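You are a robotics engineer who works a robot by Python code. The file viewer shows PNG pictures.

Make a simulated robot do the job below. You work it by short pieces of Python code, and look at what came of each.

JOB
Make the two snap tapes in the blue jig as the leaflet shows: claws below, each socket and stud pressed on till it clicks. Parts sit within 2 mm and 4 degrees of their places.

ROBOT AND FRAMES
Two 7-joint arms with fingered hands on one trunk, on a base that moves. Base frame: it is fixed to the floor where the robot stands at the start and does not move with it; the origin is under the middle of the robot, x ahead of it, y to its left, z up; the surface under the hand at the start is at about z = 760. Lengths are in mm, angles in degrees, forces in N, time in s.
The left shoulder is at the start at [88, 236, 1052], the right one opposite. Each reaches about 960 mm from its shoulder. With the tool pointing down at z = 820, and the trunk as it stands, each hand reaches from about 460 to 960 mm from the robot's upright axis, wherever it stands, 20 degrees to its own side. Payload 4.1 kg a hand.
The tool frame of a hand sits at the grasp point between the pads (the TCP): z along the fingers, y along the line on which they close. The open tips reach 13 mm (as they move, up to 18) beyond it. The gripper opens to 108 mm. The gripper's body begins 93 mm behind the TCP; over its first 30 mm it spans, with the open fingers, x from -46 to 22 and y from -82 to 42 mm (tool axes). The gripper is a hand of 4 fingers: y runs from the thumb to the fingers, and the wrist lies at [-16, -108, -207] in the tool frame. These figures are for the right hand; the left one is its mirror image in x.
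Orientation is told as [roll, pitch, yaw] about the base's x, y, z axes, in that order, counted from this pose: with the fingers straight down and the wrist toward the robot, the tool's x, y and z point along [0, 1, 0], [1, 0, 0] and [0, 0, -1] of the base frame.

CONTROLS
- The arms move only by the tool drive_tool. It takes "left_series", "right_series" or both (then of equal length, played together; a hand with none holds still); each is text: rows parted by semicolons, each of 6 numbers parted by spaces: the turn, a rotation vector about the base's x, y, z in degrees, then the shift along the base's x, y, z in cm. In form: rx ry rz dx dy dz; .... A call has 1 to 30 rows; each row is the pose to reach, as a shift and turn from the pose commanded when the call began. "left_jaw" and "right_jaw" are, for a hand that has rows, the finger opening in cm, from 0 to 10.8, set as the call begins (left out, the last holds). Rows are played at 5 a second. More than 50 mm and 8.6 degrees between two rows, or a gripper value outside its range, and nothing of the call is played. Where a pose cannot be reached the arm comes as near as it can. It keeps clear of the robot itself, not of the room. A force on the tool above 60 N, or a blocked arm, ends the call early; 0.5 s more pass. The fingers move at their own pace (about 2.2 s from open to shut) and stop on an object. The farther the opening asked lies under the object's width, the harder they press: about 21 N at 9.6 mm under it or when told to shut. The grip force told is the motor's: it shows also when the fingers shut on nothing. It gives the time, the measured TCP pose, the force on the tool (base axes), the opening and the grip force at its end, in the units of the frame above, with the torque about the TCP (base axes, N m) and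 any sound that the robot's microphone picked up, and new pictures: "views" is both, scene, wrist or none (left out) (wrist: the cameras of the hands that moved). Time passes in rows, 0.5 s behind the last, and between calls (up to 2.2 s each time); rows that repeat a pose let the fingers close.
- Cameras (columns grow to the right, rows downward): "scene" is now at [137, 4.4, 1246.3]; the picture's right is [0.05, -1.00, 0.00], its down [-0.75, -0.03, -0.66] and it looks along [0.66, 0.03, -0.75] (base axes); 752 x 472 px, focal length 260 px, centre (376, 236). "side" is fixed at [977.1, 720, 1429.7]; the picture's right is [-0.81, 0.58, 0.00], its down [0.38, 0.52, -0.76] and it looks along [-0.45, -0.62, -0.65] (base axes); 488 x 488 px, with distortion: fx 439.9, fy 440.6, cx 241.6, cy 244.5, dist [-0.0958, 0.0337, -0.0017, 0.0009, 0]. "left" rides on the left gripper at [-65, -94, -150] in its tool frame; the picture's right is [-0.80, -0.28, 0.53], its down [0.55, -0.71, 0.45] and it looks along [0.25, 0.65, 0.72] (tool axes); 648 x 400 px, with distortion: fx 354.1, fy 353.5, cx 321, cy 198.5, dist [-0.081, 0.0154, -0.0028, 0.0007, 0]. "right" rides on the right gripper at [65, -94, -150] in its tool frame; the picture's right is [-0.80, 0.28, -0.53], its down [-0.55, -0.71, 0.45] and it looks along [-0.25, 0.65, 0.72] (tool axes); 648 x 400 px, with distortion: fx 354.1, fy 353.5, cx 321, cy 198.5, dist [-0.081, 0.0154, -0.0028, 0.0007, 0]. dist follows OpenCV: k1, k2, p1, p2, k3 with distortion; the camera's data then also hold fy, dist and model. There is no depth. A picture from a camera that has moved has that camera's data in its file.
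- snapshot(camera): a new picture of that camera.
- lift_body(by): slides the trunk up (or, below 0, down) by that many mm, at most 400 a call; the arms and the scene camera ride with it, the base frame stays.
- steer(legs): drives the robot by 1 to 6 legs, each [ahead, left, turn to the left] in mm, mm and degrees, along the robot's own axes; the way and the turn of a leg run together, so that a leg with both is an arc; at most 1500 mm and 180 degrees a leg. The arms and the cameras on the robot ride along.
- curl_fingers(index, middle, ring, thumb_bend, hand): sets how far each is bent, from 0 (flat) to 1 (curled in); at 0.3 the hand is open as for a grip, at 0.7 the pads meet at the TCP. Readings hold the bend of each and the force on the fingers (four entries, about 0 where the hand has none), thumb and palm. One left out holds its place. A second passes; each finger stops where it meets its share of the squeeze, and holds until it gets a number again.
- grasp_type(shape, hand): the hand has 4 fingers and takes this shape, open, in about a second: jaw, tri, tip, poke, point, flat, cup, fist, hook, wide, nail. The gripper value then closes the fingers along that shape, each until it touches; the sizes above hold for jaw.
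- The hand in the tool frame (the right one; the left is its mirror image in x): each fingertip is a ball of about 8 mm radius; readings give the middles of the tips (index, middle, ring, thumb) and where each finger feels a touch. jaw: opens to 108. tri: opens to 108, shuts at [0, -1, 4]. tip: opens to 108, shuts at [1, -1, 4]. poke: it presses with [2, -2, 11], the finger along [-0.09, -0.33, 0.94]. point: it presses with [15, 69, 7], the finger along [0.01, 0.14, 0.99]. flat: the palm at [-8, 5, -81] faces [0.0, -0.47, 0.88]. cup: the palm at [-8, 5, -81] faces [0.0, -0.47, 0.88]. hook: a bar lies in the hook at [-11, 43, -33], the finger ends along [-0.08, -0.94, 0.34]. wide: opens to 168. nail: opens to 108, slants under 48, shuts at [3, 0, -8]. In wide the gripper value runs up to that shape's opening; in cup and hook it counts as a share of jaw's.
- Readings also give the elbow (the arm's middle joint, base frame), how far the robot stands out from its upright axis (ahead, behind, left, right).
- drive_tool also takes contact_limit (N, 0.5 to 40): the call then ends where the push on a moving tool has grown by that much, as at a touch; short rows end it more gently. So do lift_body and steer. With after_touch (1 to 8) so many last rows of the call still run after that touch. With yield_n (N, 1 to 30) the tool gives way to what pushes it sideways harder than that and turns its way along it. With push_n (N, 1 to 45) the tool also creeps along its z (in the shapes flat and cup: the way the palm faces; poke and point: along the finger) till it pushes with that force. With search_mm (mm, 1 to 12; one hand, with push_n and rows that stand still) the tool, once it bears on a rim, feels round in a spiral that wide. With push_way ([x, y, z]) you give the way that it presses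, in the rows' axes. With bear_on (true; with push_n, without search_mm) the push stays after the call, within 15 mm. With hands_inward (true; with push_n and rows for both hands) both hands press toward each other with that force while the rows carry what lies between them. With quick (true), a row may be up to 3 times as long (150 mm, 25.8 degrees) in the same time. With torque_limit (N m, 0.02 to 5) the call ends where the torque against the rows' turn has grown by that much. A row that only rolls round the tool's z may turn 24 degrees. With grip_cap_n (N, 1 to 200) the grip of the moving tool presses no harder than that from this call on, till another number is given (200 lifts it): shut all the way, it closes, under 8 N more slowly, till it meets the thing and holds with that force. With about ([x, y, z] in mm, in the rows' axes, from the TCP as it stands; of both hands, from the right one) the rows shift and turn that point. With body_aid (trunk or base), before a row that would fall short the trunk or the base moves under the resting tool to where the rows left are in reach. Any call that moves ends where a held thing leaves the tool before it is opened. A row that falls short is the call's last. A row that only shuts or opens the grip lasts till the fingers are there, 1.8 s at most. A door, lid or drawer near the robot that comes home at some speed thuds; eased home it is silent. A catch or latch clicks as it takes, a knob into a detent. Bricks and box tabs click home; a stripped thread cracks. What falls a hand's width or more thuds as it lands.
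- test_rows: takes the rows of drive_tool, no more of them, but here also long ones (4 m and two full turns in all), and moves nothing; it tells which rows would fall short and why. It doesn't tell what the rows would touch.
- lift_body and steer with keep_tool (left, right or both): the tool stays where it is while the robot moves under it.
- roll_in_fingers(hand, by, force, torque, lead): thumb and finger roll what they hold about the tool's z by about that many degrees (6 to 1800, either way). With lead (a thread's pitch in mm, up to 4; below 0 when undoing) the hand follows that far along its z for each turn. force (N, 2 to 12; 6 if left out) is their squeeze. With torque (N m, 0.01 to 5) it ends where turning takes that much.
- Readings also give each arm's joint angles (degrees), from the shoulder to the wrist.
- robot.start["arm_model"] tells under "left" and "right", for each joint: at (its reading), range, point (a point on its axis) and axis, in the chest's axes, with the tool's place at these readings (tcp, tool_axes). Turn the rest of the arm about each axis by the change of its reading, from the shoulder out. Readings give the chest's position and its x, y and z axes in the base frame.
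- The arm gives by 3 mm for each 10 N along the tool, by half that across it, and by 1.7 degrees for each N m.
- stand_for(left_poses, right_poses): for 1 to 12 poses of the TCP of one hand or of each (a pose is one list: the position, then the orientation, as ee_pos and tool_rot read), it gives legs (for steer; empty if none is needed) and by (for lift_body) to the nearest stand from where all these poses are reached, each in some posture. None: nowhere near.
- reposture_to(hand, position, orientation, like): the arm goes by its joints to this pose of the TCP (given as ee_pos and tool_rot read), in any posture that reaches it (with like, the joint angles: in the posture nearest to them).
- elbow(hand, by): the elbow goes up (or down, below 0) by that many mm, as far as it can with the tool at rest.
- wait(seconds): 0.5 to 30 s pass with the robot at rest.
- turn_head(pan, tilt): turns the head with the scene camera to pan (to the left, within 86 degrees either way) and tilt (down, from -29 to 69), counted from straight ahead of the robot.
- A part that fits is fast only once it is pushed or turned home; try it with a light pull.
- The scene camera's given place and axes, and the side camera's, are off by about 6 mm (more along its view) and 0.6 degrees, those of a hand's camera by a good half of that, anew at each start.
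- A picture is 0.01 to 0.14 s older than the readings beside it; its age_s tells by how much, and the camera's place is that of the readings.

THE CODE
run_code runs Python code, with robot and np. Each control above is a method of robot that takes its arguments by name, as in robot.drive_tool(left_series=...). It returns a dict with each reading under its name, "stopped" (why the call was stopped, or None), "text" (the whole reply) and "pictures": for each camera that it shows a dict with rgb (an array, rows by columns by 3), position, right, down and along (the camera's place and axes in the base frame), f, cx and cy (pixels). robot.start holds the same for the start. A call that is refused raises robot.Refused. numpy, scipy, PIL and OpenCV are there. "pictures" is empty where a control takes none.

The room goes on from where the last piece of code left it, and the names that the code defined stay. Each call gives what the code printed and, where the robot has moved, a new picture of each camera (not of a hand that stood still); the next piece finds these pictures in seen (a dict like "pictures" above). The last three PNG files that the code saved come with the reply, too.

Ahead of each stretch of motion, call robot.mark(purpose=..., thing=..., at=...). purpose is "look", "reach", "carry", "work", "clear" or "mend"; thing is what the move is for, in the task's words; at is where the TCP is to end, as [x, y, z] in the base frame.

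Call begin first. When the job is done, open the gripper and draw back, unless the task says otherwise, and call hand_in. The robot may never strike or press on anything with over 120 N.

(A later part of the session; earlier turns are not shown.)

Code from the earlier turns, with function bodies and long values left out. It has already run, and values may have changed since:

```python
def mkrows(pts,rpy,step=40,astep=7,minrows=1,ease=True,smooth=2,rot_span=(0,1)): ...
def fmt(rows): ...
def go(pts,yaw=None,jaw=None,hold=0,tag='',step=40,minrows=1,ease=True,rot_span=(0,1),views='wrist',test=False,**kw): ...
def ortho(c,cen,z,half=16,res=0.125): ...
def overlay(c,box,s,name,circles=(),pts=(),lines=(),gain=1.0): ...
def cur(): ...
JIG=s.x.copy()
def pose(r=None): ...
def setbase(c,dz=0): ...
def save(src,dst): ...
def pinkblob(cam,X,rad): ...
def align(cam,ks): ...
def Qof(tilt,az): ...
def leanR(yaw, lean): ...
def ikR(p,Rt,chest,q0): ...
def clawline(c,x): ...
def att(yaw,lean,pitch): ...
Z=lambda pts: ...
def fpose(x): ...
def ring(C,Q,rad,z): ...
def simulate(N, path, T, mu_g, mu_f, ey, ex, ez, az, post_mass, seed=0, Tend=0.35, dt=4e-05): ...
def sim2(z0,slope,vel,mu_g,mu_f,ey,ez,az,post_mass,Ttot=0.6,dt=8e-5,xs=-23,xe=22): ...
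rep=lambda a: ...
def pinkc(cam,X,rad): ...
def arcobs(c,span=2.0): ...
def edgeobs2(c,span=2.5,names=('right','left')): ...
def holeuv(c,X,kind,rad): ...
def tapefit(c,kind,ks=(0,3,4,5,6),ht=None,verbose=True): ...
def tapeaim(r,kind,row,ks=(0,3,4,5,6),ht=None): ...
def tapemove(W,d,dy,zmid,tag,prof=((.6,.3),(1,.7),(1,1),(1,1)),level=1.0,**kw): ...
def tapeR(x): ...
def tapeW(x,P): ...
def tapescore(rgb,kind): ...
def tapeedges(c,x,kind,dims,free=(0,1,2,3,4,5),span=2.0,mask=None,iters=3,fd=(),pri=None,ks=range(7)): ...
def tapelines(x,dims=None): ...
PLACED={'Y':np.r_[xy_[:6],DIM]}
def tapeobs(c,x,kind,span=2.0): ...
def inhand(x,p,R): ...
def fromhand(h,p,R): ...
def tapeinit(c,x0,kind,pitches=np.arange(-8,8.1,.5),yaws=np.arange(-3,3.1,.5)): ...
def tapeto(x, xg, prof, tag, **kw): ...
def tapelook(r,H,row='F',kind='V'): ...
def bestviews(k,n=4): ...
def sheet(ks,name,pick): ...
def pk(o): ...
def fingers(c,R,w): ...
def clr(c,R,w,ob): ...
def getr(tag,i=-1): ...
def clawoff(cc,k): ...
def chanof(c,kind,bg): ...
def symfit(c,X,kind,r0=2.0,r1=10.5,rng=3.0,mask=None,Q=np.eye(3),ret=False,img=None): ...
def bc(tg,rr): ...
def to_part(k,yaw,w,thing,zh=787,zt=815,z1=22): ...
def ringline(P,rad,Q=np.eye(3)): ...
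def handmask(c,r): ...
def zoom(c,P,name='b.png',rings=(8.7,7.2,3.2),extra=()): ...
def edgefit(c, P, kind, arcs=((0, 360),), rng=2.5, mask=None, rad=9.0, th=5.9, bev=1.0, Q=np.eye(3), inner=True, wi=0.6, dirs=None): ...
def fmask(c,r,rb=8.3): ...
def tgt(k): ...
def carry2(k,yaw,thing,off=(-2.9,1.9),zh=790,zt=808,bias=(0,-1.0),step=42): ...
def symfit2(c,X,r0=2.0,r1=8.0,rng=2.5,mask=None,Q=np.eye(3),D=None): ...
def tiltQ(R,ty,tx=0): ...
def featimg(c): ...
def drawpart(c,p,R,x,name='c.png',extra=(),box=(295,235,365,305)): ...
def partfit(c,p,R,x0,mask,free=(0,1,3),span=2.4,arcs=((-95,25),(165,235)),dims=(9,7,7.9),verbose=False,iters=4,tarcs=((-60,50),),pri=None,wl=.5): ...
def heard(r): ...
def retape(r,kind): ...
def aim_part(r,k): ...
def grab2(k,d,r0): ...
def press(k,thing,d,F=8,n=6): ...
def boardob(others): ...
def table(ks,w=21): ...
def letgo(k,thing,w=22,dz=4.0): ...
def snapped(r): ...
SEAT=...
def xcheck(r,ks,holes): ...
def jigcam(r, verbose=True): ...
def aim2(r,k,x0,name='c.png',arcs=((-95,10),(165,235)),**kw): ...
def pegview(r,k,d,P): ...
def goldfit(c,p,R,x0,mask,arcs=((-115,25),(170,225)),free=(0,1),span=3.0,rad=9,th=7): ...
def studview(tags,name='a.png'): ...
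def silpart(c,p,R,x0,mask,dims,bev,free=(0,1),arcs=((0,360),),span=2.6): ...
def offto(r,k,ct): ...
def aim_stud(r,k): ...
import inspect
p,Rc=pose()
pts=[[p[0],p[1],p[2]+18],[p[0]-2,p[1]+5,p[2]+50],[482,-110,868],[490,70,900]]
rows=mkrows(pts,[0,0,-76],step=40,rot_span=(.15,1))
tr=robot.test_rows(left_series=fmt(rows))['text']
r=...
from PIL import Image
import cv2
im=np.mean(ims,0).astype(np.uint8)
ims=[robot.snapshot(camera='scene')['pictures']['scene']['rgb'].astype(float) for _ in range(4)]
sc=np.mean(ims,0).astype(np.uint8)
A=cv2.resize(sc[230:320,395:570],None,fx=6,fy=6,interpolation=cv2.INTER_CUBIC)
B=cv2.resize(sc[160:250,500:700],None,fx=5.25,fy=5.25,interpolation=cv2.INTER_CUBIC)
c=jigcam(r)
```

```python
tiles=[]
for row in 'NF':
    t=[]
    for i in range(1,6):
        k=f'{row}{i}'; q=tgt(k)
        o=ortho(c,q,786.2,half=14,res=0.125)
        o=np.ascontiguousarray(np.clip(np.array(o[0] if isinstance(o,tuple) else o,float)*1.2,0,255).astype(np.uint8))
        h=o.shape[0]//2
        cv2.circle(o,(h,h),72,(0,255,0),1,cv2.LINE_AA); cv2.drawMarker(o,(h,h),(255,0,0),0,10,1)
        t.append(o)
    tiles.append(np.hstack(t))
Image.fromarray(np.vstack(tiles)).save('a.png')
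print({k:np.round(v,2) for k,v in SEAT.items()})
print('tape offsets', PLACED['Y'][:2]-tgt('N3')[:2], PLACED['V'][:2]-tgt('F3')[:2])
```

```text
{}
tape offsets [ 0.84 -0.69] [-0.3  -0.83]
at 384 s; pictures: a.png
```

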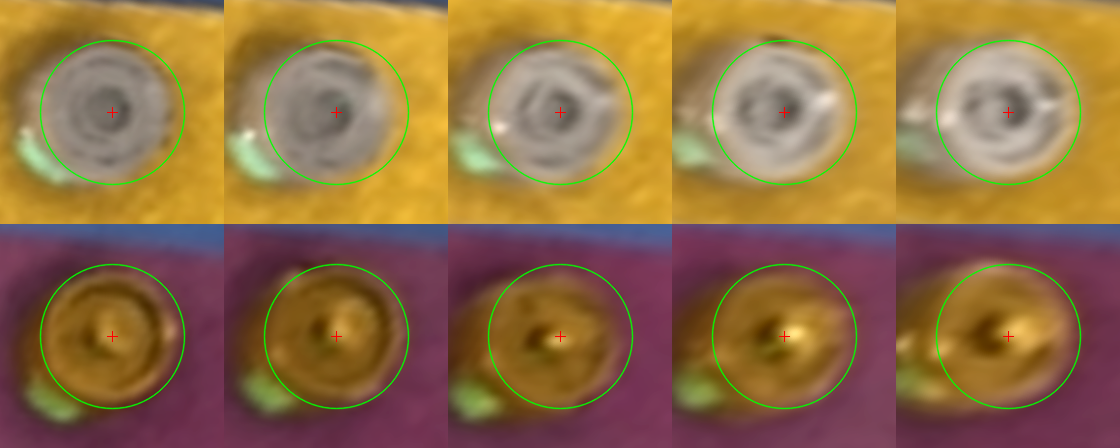

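Request:
hand_in()

```text
Handed in.
```

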